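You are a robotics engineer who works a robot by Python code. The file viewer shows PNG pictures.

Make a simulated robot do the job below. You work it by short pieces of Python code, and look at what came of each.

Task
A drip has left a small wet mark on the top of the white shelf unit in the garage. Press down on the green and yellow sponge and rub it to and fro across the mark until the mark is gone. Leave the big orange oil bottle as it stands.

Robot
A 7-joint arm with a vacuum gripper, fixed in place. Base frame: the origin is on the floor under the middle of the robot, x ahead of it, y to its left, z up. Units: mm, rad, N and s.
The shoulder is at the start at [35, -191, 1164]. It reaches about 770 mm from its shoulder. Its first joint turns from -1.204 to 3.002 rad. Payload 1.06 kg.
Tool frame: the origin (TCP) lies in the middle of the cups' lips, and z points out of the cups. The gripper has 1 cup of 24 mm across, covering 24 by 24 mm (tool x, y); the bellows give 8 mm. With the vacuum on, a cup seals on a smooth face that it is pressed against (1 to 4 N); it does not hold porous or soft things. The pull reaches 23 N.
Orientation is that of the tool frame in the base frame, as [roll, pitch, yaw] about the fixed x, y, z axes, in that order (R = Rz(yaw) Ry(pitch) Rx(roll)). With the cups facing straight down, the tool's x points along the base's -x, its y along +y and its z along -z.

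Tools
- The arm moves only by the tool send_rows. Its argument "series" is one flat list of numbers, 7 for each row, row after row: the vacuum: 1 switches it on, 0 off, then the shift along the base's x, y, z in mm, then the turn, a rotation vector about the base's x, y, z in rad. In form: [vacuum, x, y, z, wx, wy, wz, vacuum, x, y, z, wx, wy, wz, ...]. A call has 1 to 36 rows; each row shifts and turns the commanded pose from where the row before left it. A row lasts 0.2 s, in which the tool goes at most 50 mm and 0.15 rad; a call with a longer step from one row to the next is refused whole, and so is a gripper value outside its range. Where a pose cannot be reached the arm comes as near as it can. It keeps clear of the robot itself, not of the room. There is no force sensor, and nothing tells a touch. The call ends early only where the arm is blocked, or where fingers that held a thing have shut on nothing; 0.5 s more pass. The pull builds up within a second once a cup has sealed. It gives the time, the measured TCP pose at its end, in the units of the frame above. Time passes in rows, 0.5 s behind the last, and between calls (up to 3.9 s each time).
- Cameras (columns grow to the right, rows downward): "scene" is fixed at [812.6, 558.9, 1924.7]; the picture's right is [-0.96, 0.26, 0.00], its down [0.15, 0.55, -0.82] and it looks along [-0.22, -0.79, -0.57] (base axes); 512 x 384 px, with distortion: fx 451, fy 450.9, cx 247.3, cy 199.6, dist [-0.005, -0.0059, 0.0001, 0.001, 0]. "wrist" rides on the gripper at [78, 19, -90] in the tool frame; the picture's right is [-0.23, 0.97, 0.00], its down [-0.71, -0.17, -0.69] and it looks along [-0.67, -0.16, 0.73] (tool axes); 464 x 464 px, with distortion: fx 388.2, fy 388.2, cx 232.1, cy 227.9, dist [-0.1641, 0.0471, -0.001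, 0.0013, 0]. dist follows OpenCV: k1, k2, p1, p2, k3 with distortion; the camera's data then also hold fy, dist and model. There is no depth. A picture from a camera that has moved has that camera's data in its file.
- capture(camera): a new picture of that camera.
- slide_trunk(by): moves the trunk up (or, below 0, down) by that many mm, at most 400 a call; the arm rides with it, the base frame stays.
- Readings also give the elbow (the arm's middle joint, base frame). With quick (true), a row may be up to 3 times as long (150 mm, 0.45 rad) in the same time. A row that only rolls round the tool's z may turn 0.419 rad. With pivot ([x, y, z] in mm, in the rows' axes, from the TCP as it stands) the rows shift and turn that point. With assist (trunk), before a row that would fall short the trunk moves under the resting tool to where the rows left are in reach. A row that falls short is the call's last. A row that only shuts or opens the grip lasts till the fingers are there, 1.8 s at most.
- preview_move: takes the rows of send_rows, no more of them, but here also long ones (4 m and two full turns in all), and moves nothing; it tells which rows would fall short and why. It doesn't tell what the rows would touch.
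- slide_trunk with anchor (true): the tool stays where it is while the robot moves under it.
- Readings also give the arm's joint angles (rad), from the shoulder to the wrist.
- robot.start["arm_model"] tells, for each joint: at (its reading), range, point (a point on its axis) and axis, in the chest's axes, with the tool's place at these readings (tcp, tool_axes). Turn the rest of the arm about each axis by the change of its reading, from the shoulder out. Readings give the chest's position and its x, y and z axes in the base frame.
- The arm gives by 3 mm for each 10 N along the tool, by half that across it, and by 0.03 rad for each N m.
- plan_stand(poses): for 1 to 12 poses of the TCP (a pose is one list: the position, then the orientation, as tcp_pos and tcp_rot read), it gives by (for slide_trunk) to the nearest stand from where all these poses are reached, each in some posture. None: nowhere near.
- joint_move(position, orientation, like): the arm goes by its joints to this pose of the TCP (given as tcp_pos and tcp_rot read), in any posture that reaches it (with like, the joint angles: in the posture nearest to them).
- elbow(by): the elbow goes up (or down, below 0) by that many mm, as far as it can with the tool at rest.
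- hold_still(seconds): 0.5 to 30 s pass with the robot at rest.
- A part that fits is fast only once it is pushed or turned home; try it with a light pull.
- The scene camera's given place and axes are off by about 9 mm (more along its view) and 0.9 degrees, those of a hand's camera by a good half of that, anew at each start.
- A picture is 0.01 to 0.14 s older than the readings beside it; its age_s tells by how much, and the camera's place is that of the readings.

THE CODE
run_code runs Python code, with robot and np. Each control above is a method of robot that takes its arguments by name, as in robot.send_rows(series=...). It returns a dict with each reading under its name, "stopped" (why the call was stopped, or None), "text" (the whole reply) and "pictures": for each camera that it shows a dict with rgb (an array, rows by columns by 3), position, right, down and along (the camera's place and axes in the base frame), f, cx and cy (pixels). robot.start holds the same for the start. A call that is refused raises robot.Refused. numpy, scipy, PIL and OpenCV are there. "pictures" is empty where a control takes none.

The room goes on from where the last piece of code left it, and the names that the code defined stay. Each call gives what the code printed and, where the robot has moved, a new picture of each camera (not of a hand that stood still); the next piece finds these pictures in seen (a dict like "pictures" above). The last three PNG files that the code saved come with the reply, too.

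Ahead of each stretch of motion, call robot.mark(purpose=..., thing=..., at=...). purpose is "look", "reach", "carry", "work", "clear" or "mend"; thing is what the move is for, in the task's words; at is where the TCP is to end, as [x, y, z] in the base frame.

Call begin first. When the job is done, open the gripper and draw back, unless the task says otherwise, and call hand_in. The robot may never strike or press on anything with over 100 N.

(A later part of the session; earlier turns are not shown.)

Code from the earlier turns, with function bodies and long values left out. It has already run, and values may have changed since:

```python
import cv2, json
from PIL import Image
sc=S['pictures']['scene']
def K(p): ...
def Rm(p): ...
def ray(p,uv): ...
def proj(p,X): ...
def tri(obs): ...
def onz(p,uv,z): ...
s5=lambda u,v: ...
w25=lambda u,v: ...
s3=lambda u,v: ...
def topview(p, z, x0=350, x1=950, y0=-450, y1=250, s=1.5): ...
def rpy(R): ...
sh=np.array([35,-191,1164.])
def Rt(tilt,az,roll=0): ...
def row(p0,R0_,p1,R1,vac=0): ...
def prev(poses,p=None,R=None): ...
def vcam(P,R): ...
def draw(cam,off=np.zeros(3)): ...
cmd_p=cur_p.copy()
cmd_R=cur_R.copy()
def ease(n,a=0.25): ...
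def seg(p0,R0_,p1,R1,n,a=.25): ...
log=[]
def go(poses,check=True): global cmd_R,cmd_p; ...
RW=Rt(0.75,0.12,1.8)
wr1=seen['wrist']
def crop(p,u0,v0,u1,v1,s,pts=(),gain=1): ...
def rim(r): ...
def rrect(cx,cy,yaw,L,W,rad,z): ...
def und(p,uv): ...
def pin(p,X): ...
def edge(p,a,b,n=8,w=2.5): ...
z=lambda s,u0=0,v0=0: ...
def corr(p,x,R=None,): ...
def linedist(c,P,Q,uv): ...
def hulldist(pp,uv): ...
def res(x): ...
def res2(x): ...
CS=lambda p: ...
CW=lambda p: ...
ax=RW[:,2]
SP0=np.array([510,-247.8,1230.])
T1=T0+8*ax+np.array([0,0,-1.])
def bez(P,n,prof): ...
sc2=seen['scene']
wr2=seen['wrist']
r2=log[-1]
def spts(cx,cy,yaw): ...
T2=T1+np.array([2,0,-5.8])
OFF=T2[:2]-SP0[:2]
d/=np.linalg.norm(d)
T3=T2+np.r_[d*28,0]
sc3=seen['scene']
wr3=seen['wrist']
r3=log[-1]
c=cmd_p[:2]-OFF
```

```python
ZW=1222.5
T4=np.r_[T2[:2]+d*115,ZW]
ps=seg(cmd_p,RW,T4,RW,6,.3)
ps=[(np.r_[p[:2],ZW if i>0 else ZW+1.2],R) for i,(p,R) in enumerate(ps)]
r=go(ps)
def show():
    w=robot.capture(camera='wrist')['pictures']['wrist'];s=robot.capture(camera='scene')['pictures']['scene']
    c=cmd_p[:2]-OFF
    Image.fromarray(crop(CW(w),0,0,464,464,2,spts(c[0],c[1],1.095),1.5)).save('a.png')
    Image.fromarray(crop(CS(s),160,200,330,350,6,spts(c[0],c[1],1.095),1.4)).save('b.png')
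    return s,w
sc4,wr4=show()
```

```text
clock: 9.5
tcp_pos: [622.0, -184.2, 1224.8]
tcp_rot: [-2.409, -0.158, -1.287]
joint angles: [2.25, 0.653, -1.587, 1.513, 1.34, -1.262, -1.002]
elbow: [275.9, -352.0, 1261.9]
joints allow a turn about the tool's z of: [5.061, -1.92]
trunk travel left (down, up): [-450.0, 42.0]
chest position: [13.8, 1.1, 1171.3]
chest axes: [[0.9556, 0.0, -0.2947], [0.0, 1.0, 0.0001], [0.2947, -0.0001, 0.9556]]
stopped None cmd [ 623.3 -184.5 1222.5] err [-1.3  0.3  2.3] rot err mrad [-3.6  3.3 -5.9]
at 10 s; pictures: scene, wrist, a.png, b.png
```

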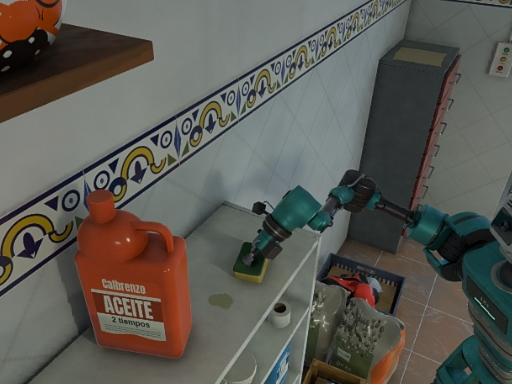

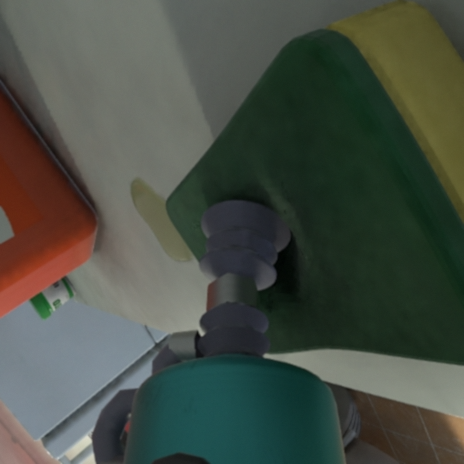

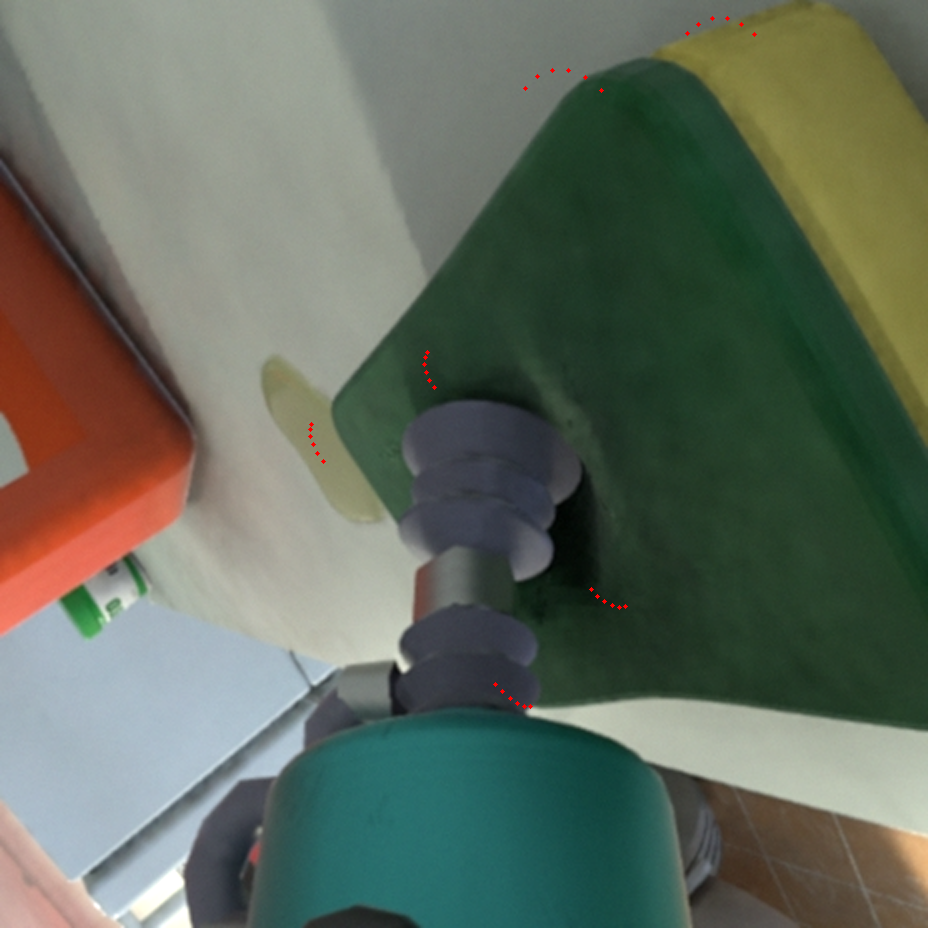

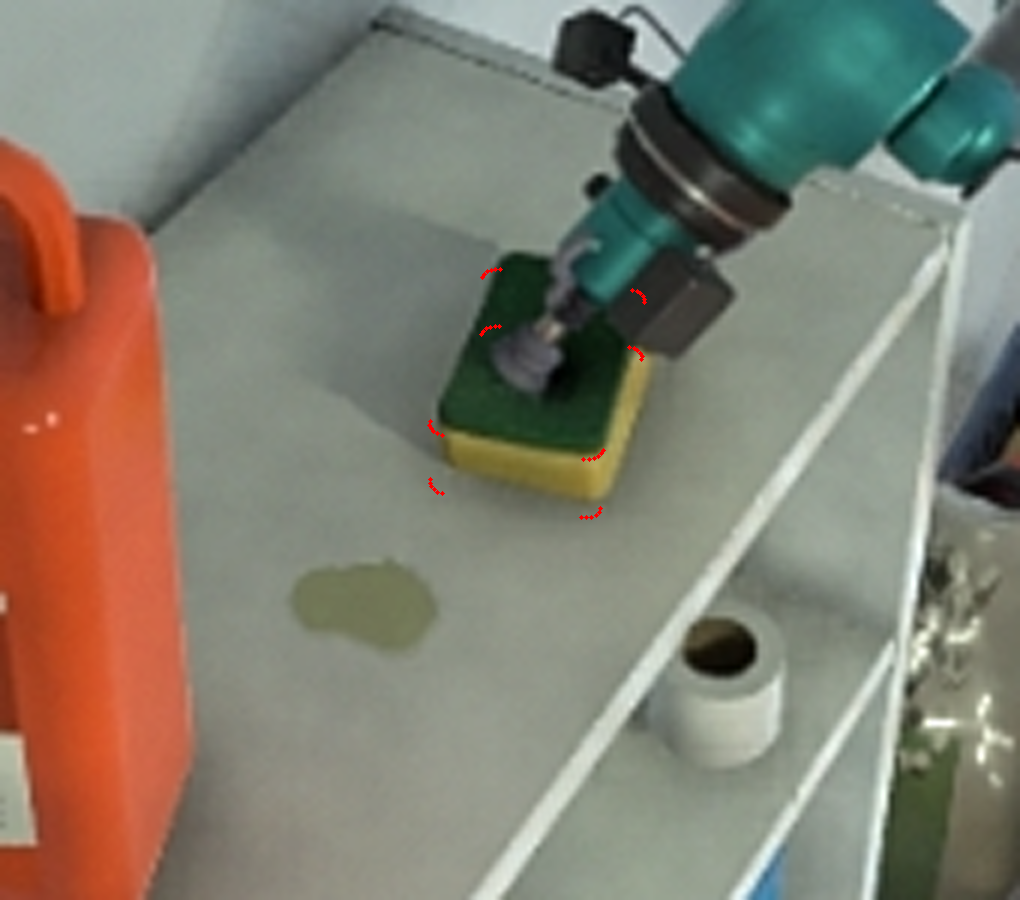

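```python
r4=log[-1]
el=np.array(r4['elbow']);wp=np.array(r4['tcp_pos'])-183*ax
a4=np.cross(el-sh,wp-el);a4/=np.linalg.norm(a4);print(a4)
e1=np.cross(a4,[0,1,0]);e1/=np.linalg.norm(e1);e2=np.cross(a4,e1)
cyl=[el+s*45*a4+46*(np.cos(a)*e1+np.sin(a)*e2) for s in(-1,1) for a in np.linspace(0,6.28,30)]
Image.fromarray(crop(CS(sc4),240,150,512,310,5,cyl+[el,wp,(405,-258,1200)],1.6)).save('a.png')
RW2=Rt(0.85,0.12,1.8)
Pa=np.array([714,-152,1222.5]);Pb=np.array([705,-68,1222.5])
def stroke(a,b,n=4): return [(a+(b-a)*(1-np.cos(np.pi*(i+1)/n))/2,RW2) for i in range(n)]
prof=ease(8,.25)
inn=bez([cmd_p,[690,-165,1222.5],[716,-150,1222.5],Pb],0,prof)
inn=[(p,Rt(0.75+0.1*min(1,s/.6),0.12,1.8)) for (p,_),s in zip(inn,prof)]
plan=inn+stroke(Pb,Pa)+stroke(Pa,Pb)+stroke(Pb,Pa)
print(prev(plan,cmd_p,cmd_R)['text'])
for p,R in plan: print(p,round(np.linalg.norm(p-183*R[:,2]-sh)))
```

```text
[-0.4 -0.   0.9]
every row is in reach
[ 631.4 -182.1 1222.5] 509
[ 653.3 -174.8 1222.5] 526
[ 676.6 -163.9 1222.5] 543
[ 693.3 -149.7 1222.5] 555
[ 703.5 -130.3 1222.5] 563
[ 707.4 -103.7 1222.5] 570
[ 706.2  -77.9 1222.5] 572
[ 705.   -68.  1222.5] 573
[ 706.3  -80.3 1222.5] 572
[ 709.5 -110.  1222.5] 571
[ 712.7 -139.7 1222.5] 571
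[ 714.  -152.  1222.5] 572
[ 712.7 -139.7 1222.5] 571
[ 709.5 -110.  1222.5] 571
[ 706.3  -80.3 1222.5] 572
[ 705.   -68.  1222.5] 573
[ 706.3  -80.3 1222.5] 572
[ 709.5 -110.  1222.5] 571
[ 712.7 -139.7 1222.5] 571
[ 714.  -152.  1222.5] 572
at 10 s; pictures: scene, wrist, a.png
```

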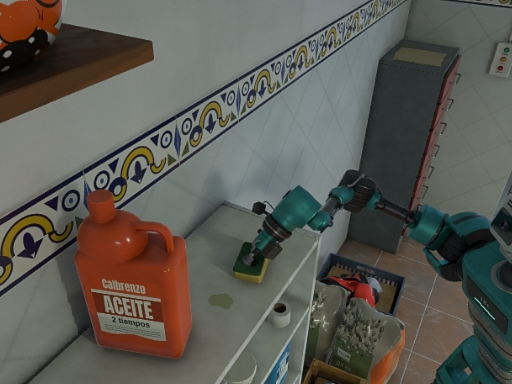

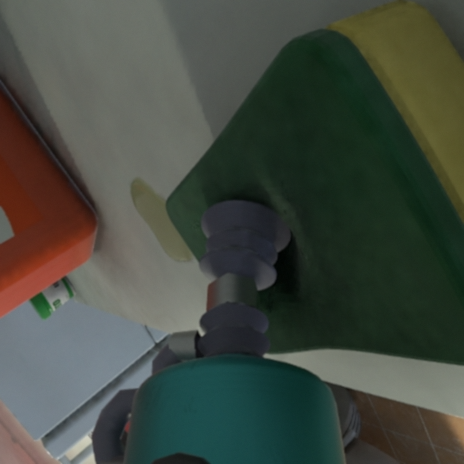

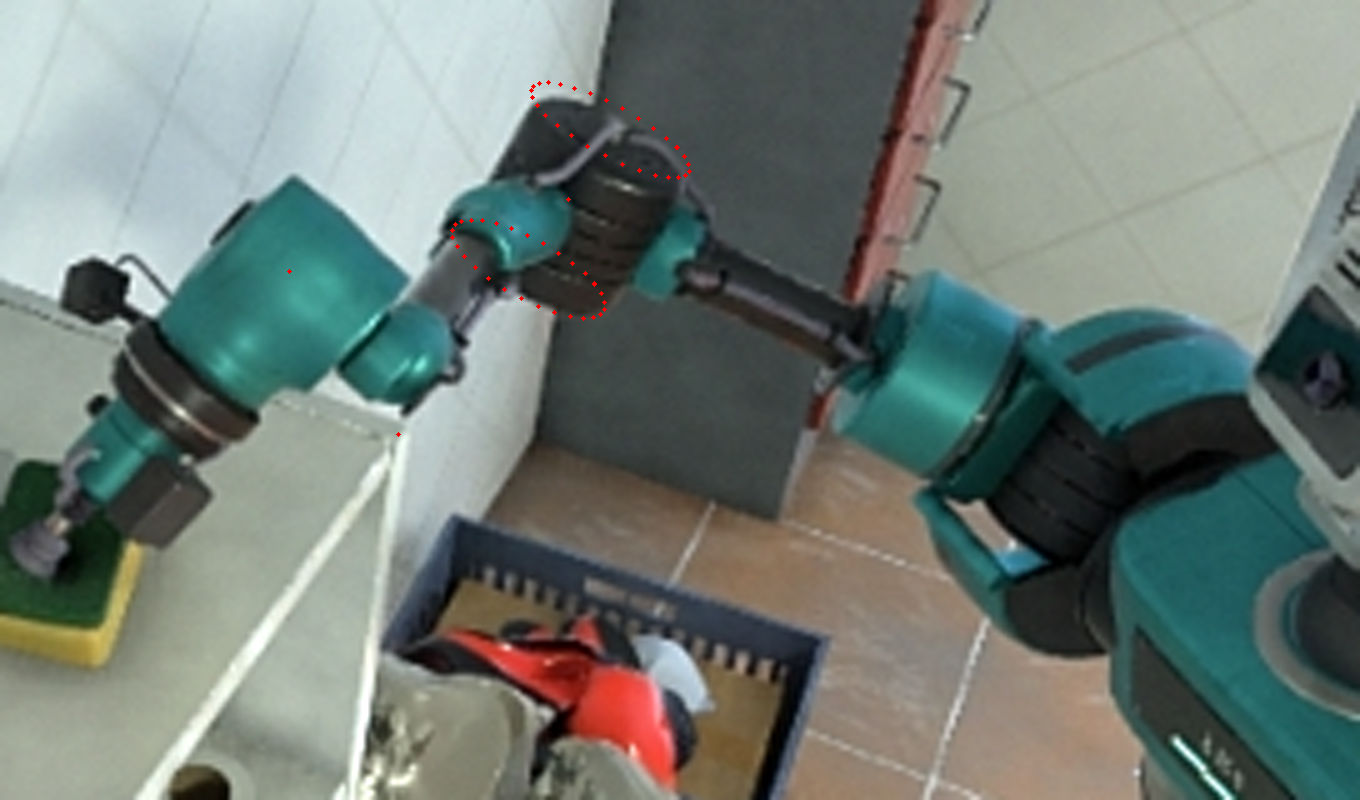

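```python
robot.mark(purpose='work',thing='rub the sponge to and fro across the wet mark',at=[float(v) for v in Pa])
r=go(inn+stroke(Pb,Pa,5))
sc5,wr5=show()
```

```text
clock: 12.5
tcp_pos: [715.3, -147.7, 1225.5]
tcp_rot: [-2.304, -0.168, -1.292]
joint angles: [2.161, 0.312, -1.559, 0.93, 1.306, -1.073, -1.227]
elbow: [318.2, -256.2, 1248.4]
joints allow a turn about the tool's z of: [4.363, -1.745]
trunk travel left (down, up): [-450.0, 42.0]
chest position: [16.3, 0.6, 1170.8]
chest axes: [[0.9554, -0.0001, -0.2952], [0.0, 1.0, -0.0004], [0.2952, 0.0004, 0.9554]]
stopped None cmd [ 714.  -152.  1222.5] err [1.3 4.3 3. ] rot err mrad [3.6 0.2 6.1]
at 12 s; pictures: scene, wrist, a.png, b.png
```

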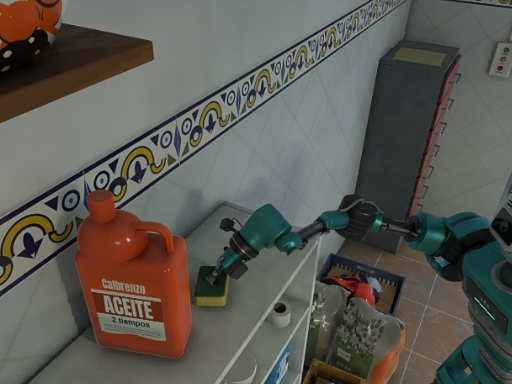

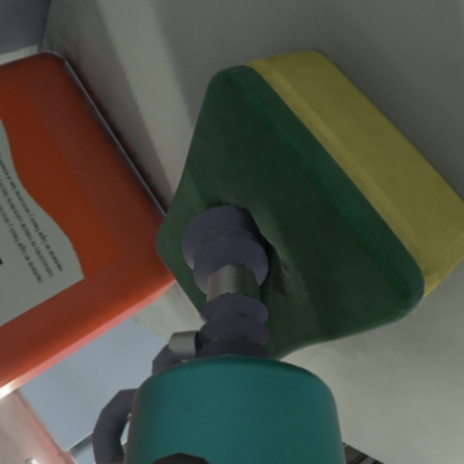

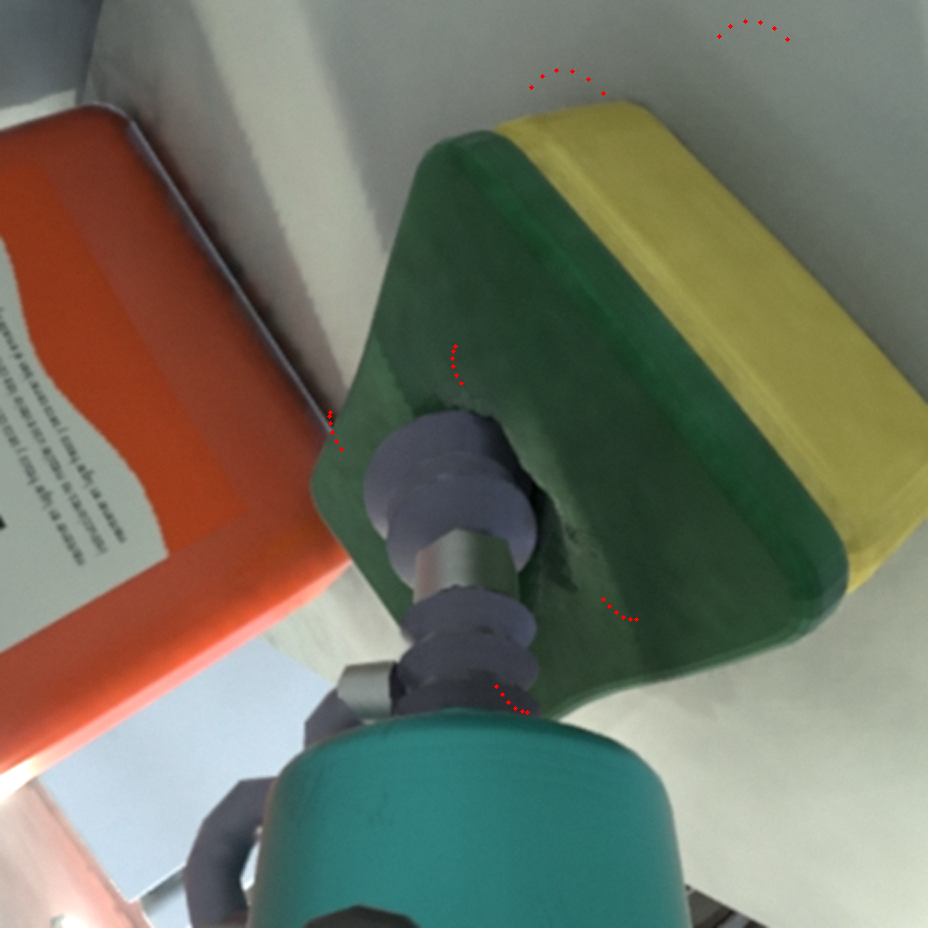

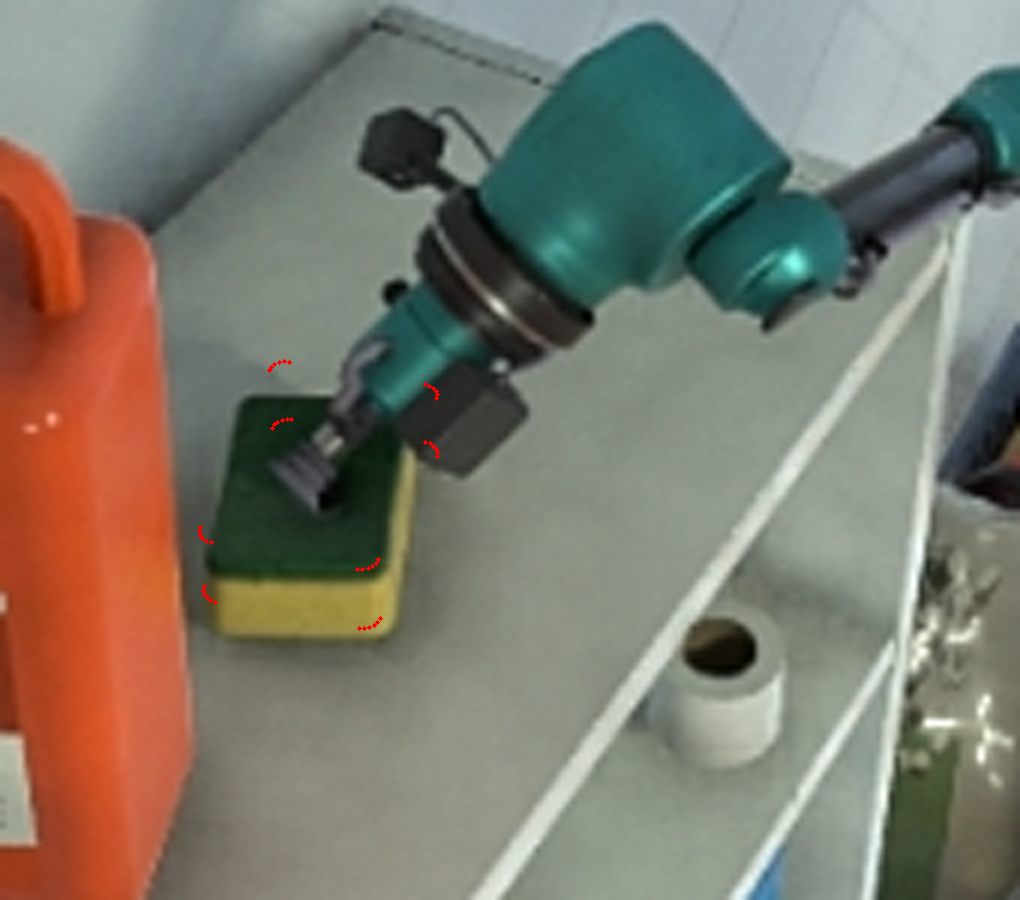

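```python
Pa=np.array([711,-170,1222.5]);Pb=np.array([700,-60,1222.5]);Pe=np.array([686,-208,1222.5])
last=[(p,RW2) for p,_ in bez([Pb,[708,-130,1222.5],[722,-200,1222.5],Pe],0,[.06,.22,.42,.61,.79,.93,1])]
robot.mark(purpose='work',thing='rub the sponge to and fro across the wet mark',at=[float(v) for v in Pe])
r=go(stroke(cmd_p,Pb,5)+stroke(Pb,Pa,5)+stroke(Pa,Pb,5)+last)
sc6,wr6=show()
```

```text
clock: 17.2
tcp_pos: [688.1, -204.7, 1226.5]
tcp_rot: [-2.301, -0.169, -1.292]
joint angles: [2.185, 0.541, -1.576, 1.187, 1.311, -1.082, -1.197]
elbow: [293.3, -325.3, 1248.0]
joints allow a turn about the tool's z of: [4.363, -1.745]
trunk travel left (down, up): [-450.0, 42.0]
chest position: [16.7, 0.5, 1170.4]
chest axes: [[0.9551, -0.0001, -0.2964], [0.0, 1.0, -0.0004], [0.2964, 0.0004, 0.9551]]
stopped None cmd [ 686.  -208.  1222.5] err [2.1 3.3 4. ] rot err mrad [ 3.4 -2.9  6.7]
at 17 s; pictures: scene, wrist, a.png, b.png
```

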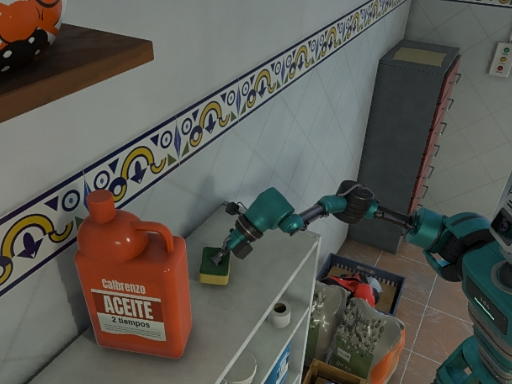

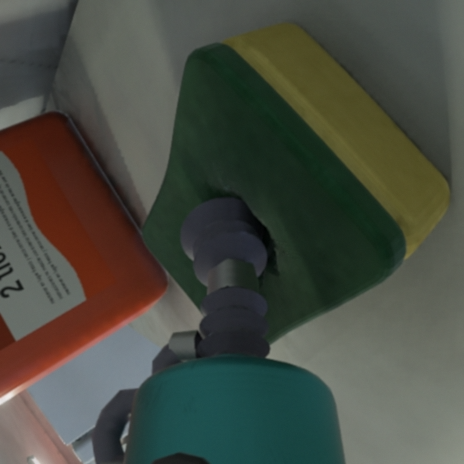

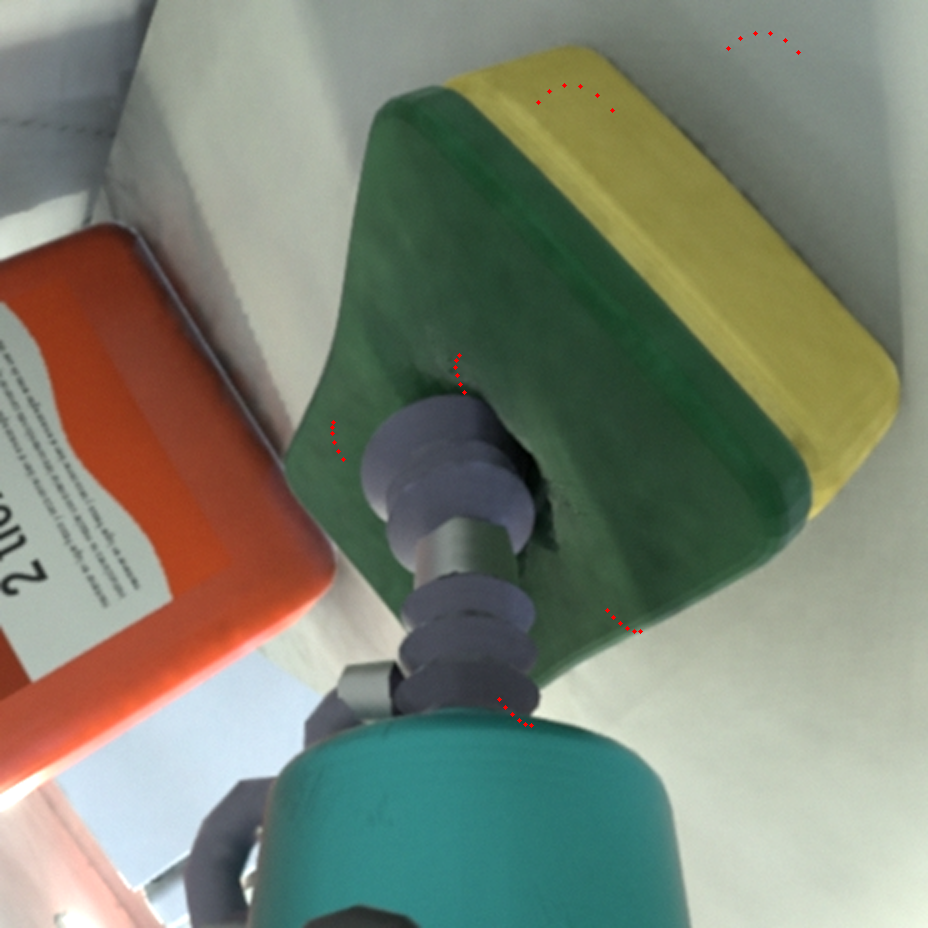

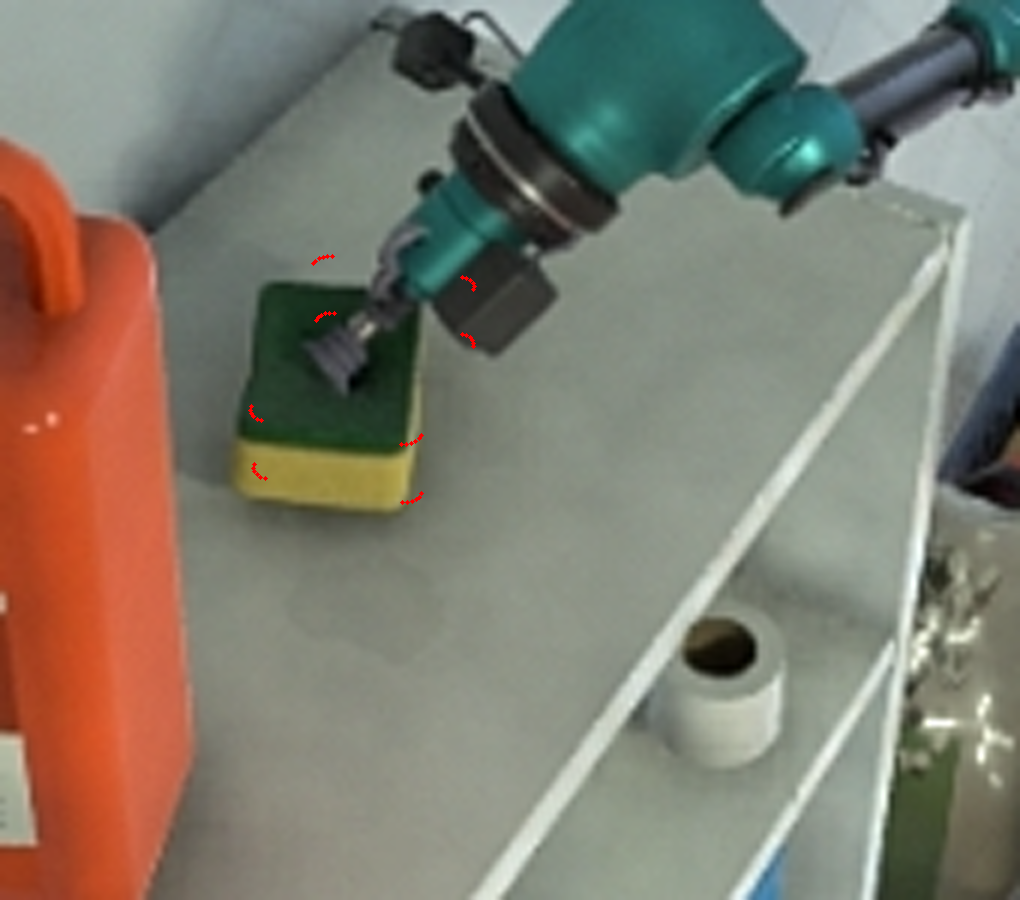

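```python
def avg(n=8):
    ims=[]
    for i in range(n):
        r=robot.capture(camera='scene');ims.append(r['pictures']['scene']['rgb'].astype(float))
    print(r['text'][:60]);return np.mean(ims,0)
def enh(a,g=6):
    c=a[270:330,190:255].astype(float);m=np.median(c[40:55,5:25].reshape(-1,3),0)
    return cv2.resize(np.clip((c-m)*g+140,0,255).astype('u1'),None,fx=8,fy=8,interpolation=cv2.INTER_CUBIC)
a6=avg()
Image.fromarray(np.hstack([enh(sc4['rgb']),enh(sc6['rgb']),enh(a6)])).save('a.png')
m0=(sc['rgb'][...,1].astype(int)-sc['rgb'][...,2]>16);mm=np.zeros_like(m0);mm[290:312,205:236]=m0[290:312,205:236]
ring=cv2.dilate(mm.astype('u1'),np.ones((11,11)))>cv2.dilate(mm.astype('u1'),np.ones((7,7)))
for a in (sc4['rgb'],sc6['rgb'],a6): print(a[mm].mean(0),a[ring].mean(0))
```

```text
taken
[81.1 84.8 63.2] [ 98.1 101.9  93.2]
[91.1 93.7 84.3] [91.9 94.6 85.1]
[91.  93.8 84.3] [91.9 94.6 85.2]
at 17 s; pictures: a.png
```

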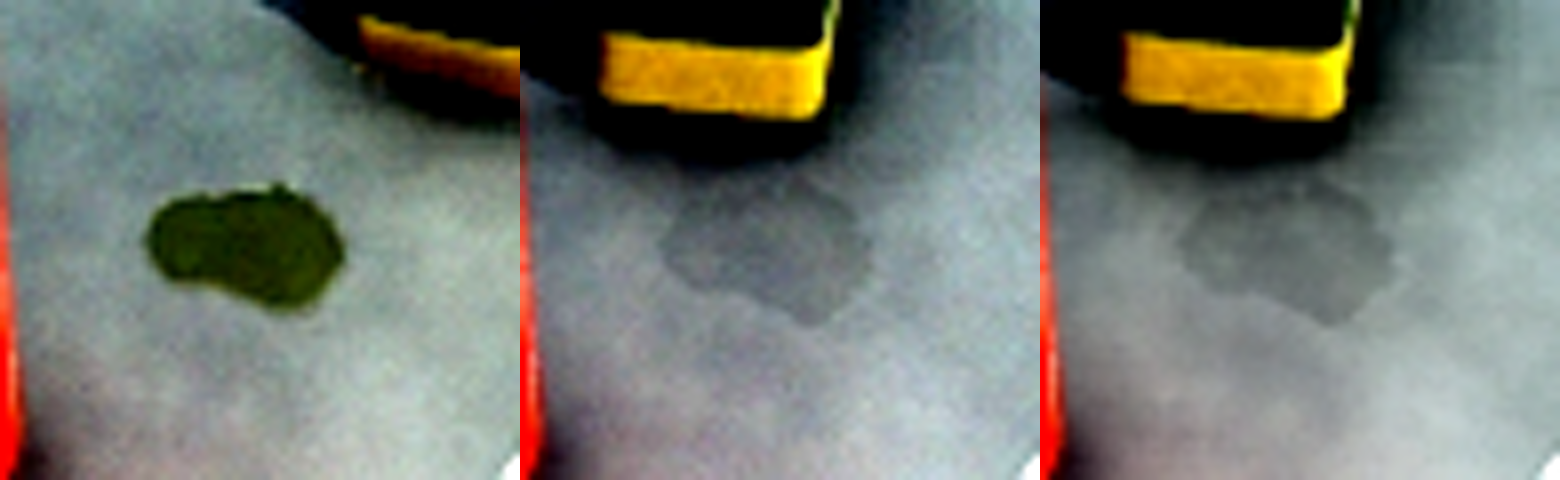

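```python
r=robot.hold_still(seconds=8);print(r['clock'],r['tcp_pos'])
a7=avg()
Image.fromarray(np.hstack([enh(a6),enh(a7)])).save('a.png')
for a in (a6,a7): print(a[mm].mean(0),a[ring].mean(0))
```

```text
25.4 [688.1, -204.9, 1226.4]
taken
[91.  93.8 84.3] [91.9 94.6 85.2]
[92.8 95.7 86.3] [91.8 94.6 85.1]
at 25 s; pictures: scene, wrist, a.png
```

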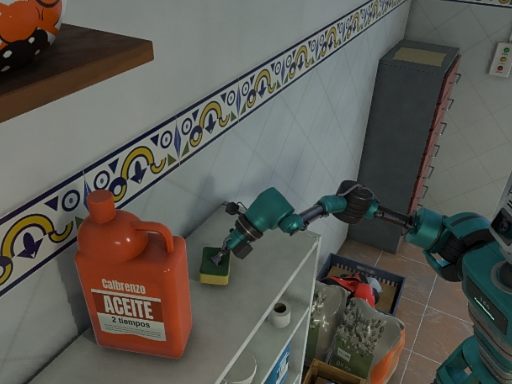

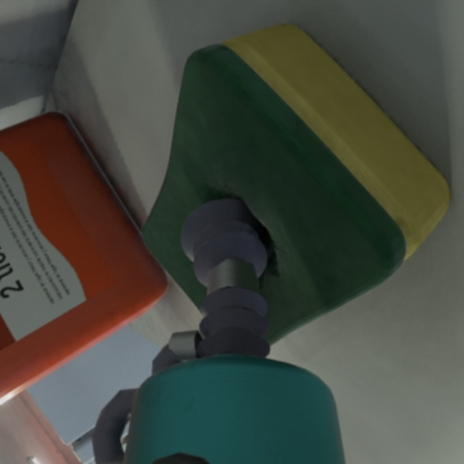

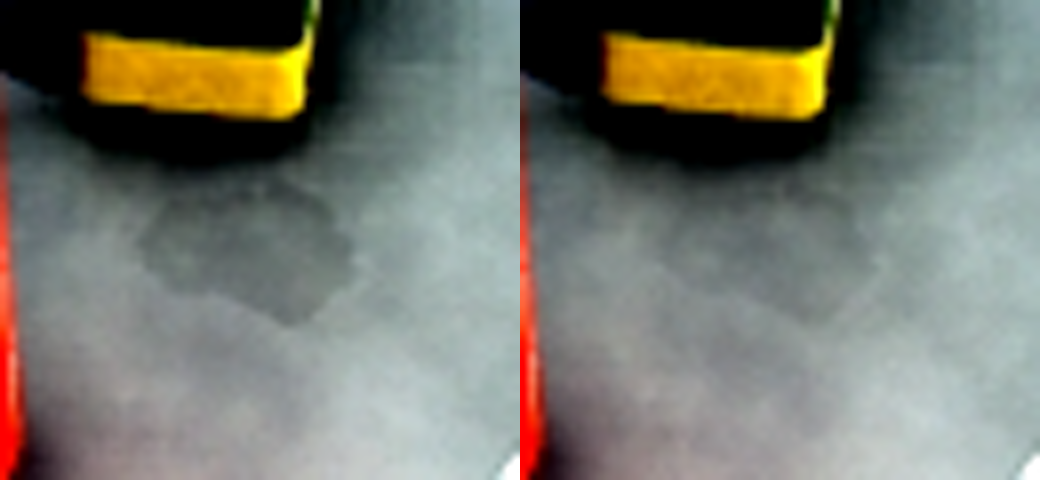

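```python
r=robot.hold_still(seconds=12);print(r['clock'],r['tcp_pos'])
a8=avg()
Image.fromarray(np.hstack([enh(a6),enh(a7),enh(a8)])).save('a.png')
for a in (a6,a7,a8): print(a[mm].mean(0),a[ring].mean(0))
f6=z(6,160,200)
for n,a,zz in [('far left top',(260,280),1230),('near left g',(234,438),1224),('near right g',(414,456),1224),('near left b',(236,497),1200),('near right b',(410,514),1200)]: print(n,onz(CS(sc6),f6(*a),zz))
Image.fromarray(topview(CS(sc6),1228,400,800,-350,-50,2.5)).save('b.png')
```

```text
37.4 [688.1, -204.9, 1226.4]
taken
[91.  93.8 84.3] [91.9 94.6 85.2]
[92.8 95.7 86.3] [91.8 94.6 85.1]
[94.8 97.7 88.2] [91.9 94.6 85.2]
far left top [ 701.9 -256.7 1230. ]
near left g [ 725.8 -178.8 1224. ]
near right g [ 663.5 -153.9 1224. ]
near left b [ 727.3 -172.5 1200. ]
near right b [ 666.4 -148.6 1200. ]
at 37 s; pictures: scene, wrist, a.png, b.png
```

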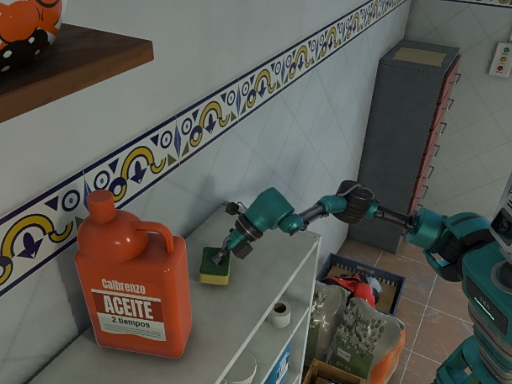

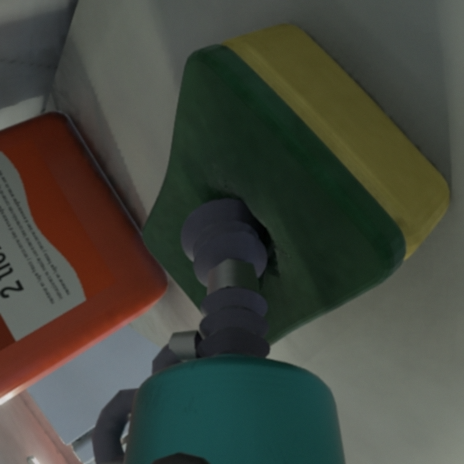

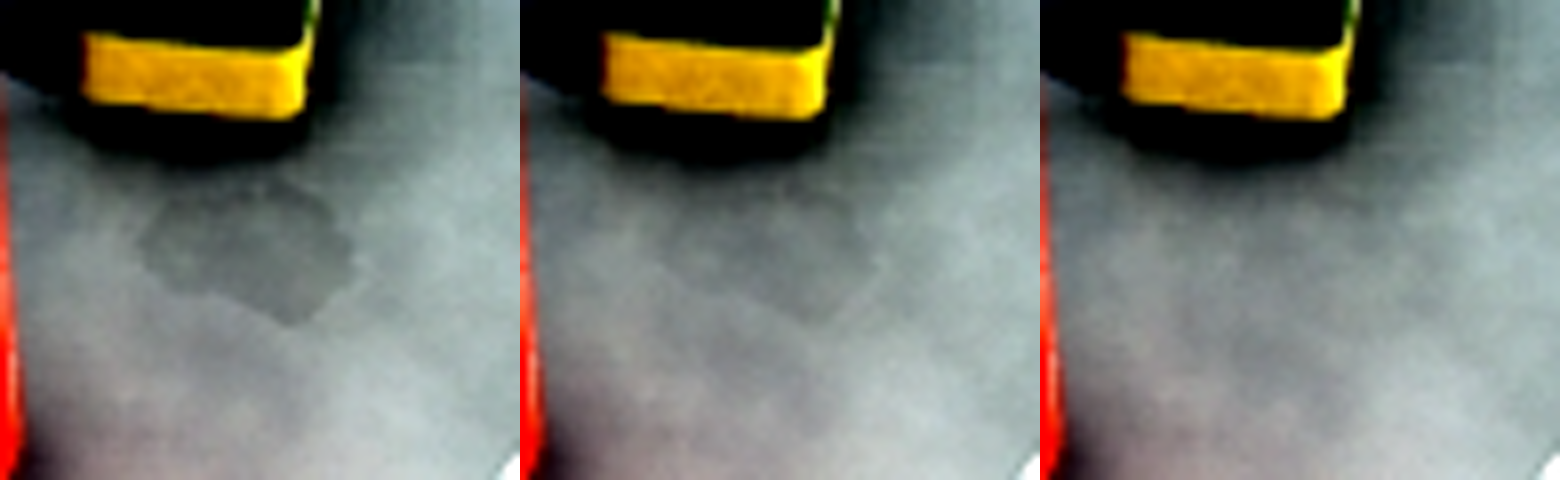

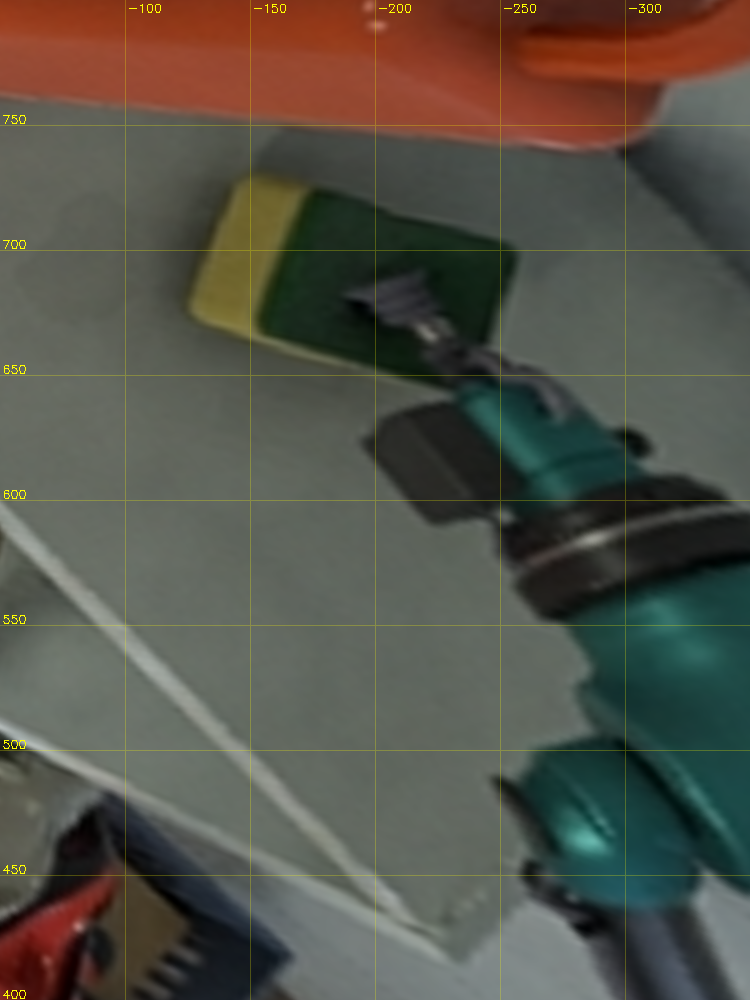

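```python
Ph=np.array([514,-251,1222.5])
robot.mark(purpose='carry',thing='green and yellow sponge, back to its place',at=[float(v) for v in Ph])
r=go(seg(cmd_p,RW2,Ph,RW2,10,.25))
sc9,wr9=show()
Image.fromarray(crop(CS(sc9),230,190,350,290,8,spts(510,-247.8,1.095),1.4)).save('b.png')
```

```text
clock: 39.8
tcp_pos: [516.5, -248.4, 1225.1]
tcp_rot: [-2.299, -0.169, -1.291]
joint angles: [2.264, 1.103, -1.508, 2.073, 1.272, -1.288, -0.894]
elbow: [183.7, -450.6, 1226.1]
joints allow a turn about the tool's z of: [3.84, -2.094]
trunk travel left (down, up): [-450.0, 42.0]
chest position: [15.7, 0.9, 1169.3]
chest axes: [[0.9547, -0.0001, -0.2974], [0.0, 1.0, -0.0003], [0.2974, 0.0003, 0.9547]]
stopped None cmd [ 514.  -251.  1222.5] err [2.5 2.6 2.6] rot err mrad [ 4.  -4.8  8. ]
at 40 s; pictures: scene, wrist, a.png, b.png
```

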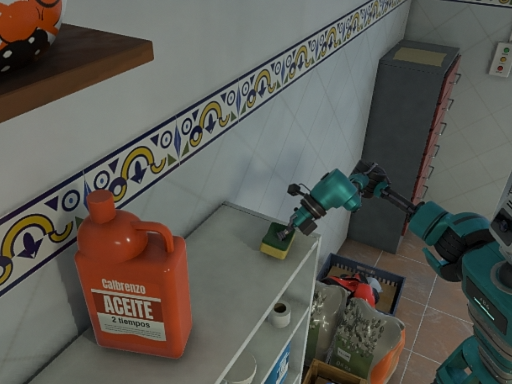

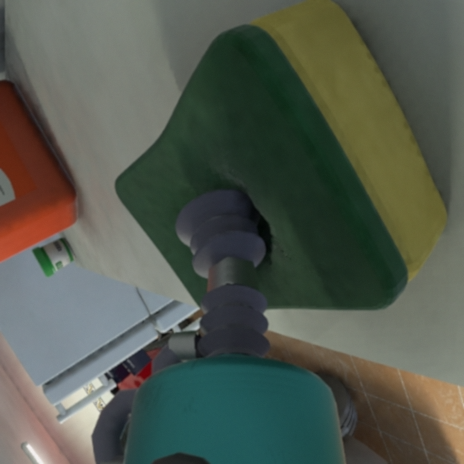

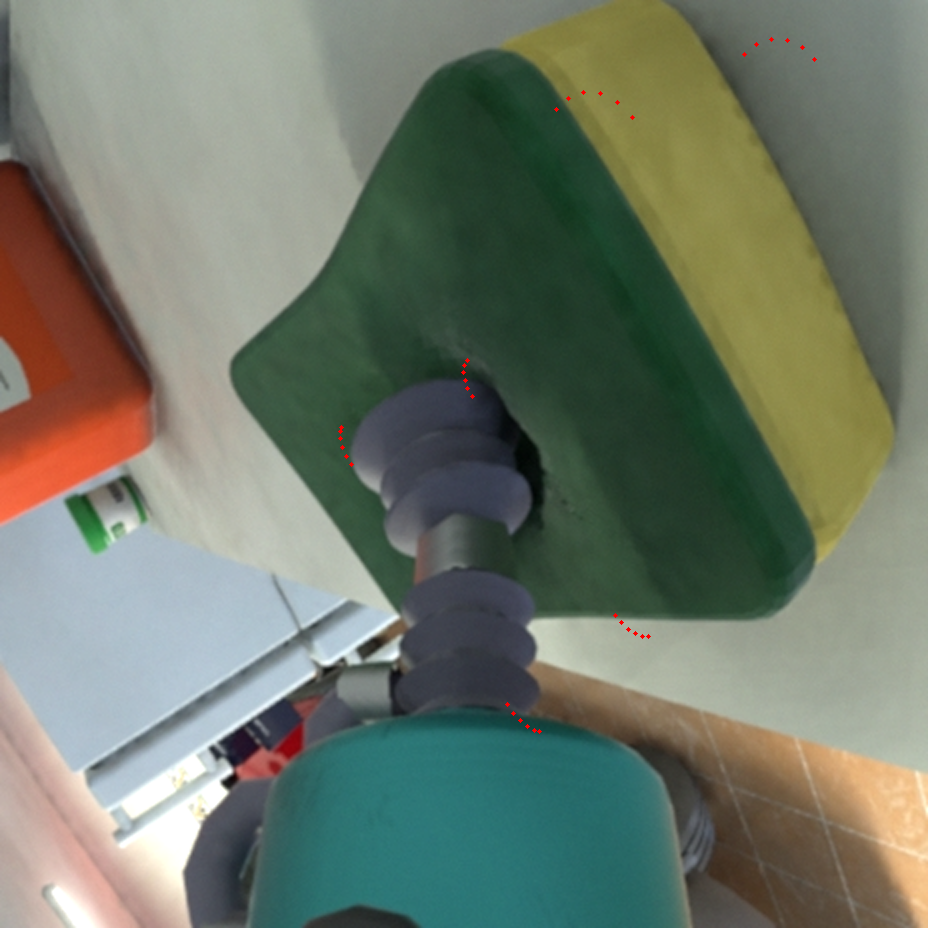

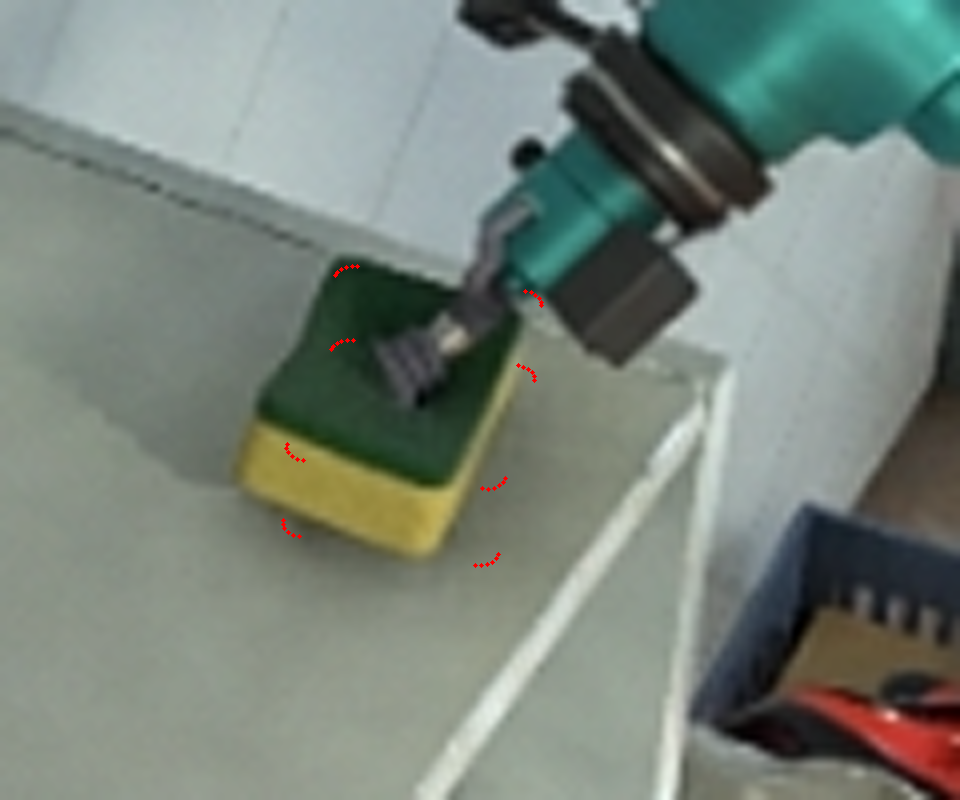

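```python
Pend=np.array([450,-245,1350.])
robot.mark(purpose='clear',thing='green and yellow sponge',at=[float(v) for v in Pend])
U=cmd_p+[3,1,18]
ps=[(cmd_p+[1.5,.5,4],RW2),(cmd_p+[3,1,10],RW2),(U,RW2)]+[(p,RW2) for p,_ in bez([U,U+[0,0,65],Pend],0,[.13,.33,.55,.76,.92,1])]
r=go(ps)
af=avg();sf=robot.capture(camera='scene')['pictures']['scene'];wf=robot.capture(camera='wrist')['pictures']['wrist']
Image.fromarray(np.hstack([crop(sc,60,180,340,384,3,(),1.4),crop(dict(sf,rgb=af),60,180,340,384,3,(),1.4)])).save('a.png')
Image.fromarray(crop(CW(wf),0,0,464,464,2,[(691+38*np.cos(a),-109+38*np.sin(a),1200) for a in np.linspace(0,6.28,16)],1.5)).save('b.png')
Image.fromarray(np.hstack([topview(CS(sc),1228,400,800,-350,-50,2),topview(CS(dict(sf,rgb=af.astype('u1'))),1228,400,800,-350,-50,2)])).save('c.png')
print(af[mm].mean(0),af[ring].mean(0))
```

```text
clock: 41.9
tcp_pos: [451.3, -243.3, 1351.0]
tcp_rot: [-2.303, -0.168, -1.293]
joint angles: [2.56, 1.019, -1.384, 1.97, 1.573, -1.574, -0.937]
elbow: [174.4, -434.4, 1284.0]
joints allow a turn about the tool's z of: [3.84, -1.92]
trunk travel left (down, up): [-450.0, 42.0]
chest position: [15.3, 0.6, 1169.7]
chest axes: [[0.9552, 0.0, -0.2959], [0.0, 1.0, 0.0], [0.2959, 0.0, 0.9552]]
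stopped None cmd [ 450. -245. 1350.] err [1.3 1.7 1. ] rot err mrad [ 3.9 -0.7  5.3]
taken
[ 99.8 104.2  96.1] [100.  104.4  96.2]
at 42 s; pictures: scene, wrist, a.png, b.png, c.png
```

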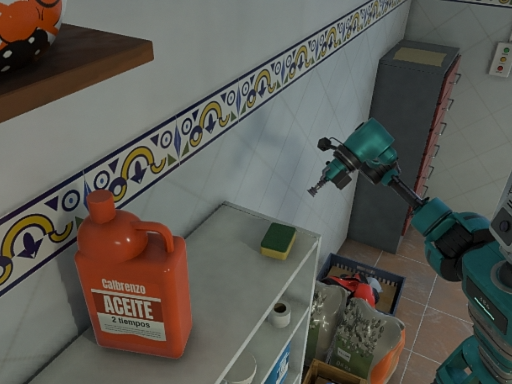

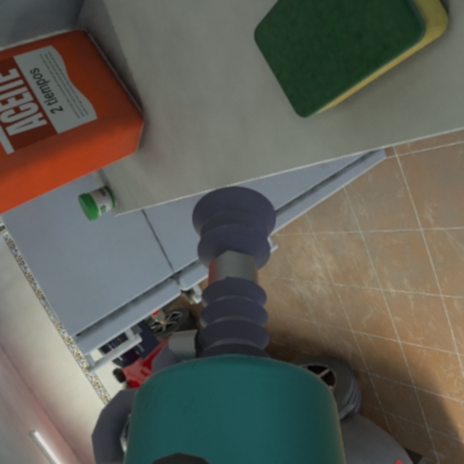

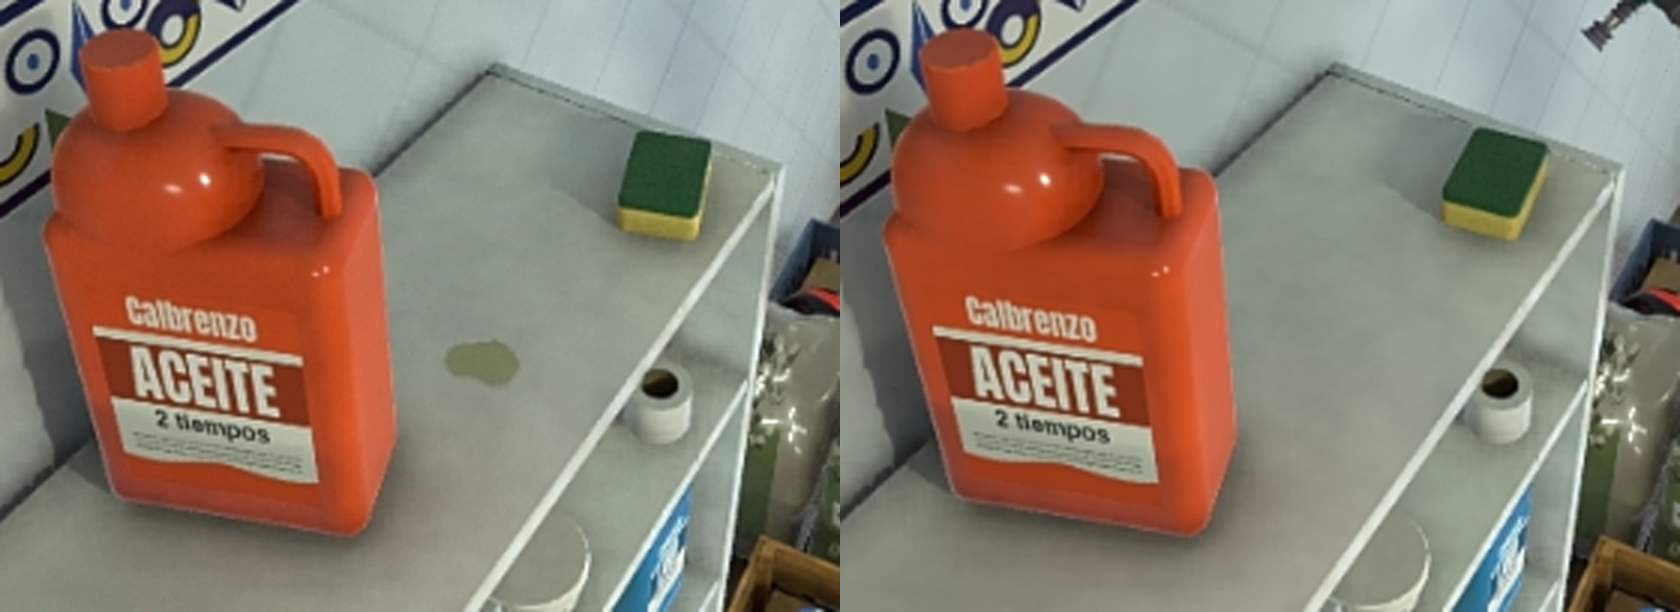

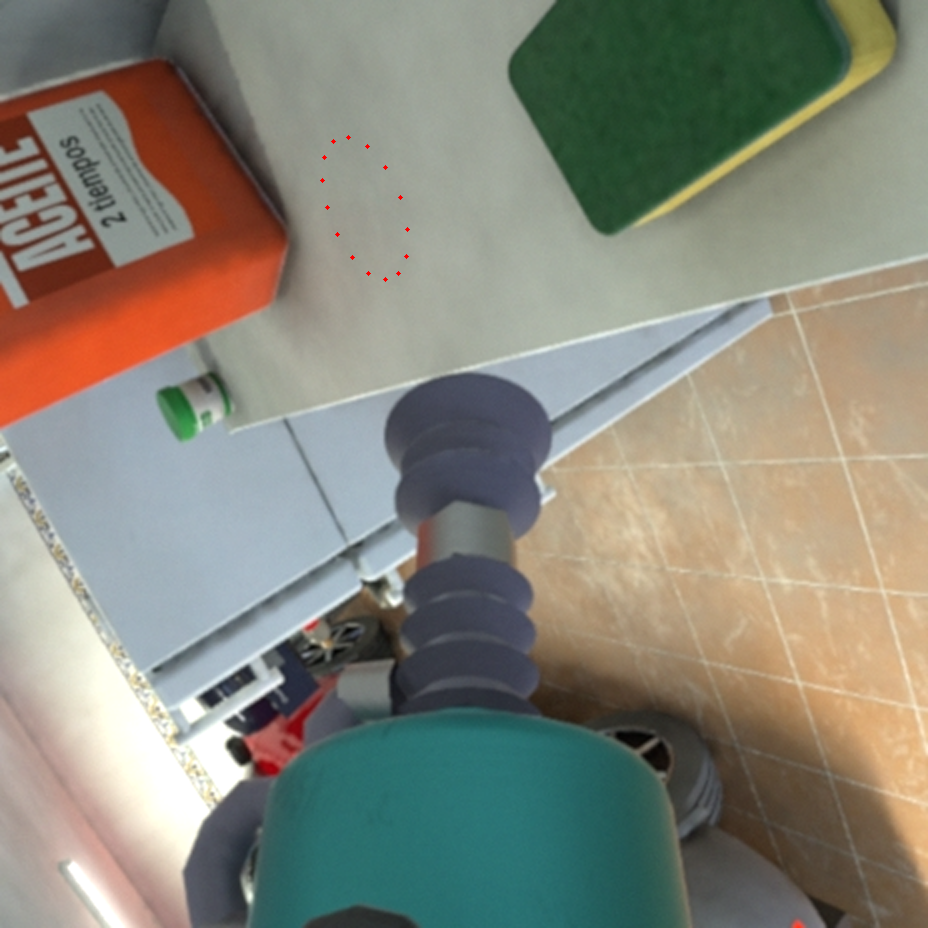

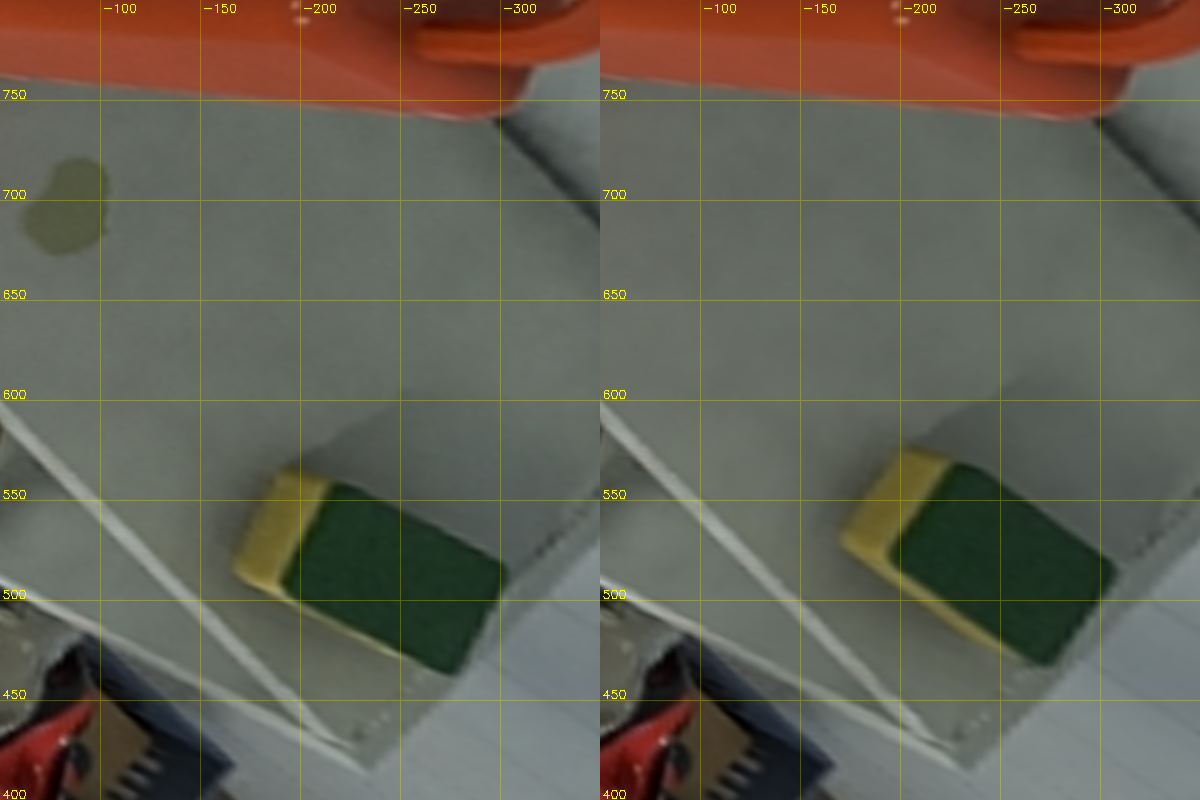

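Request:
hand_in()

```text
Handed in.
```

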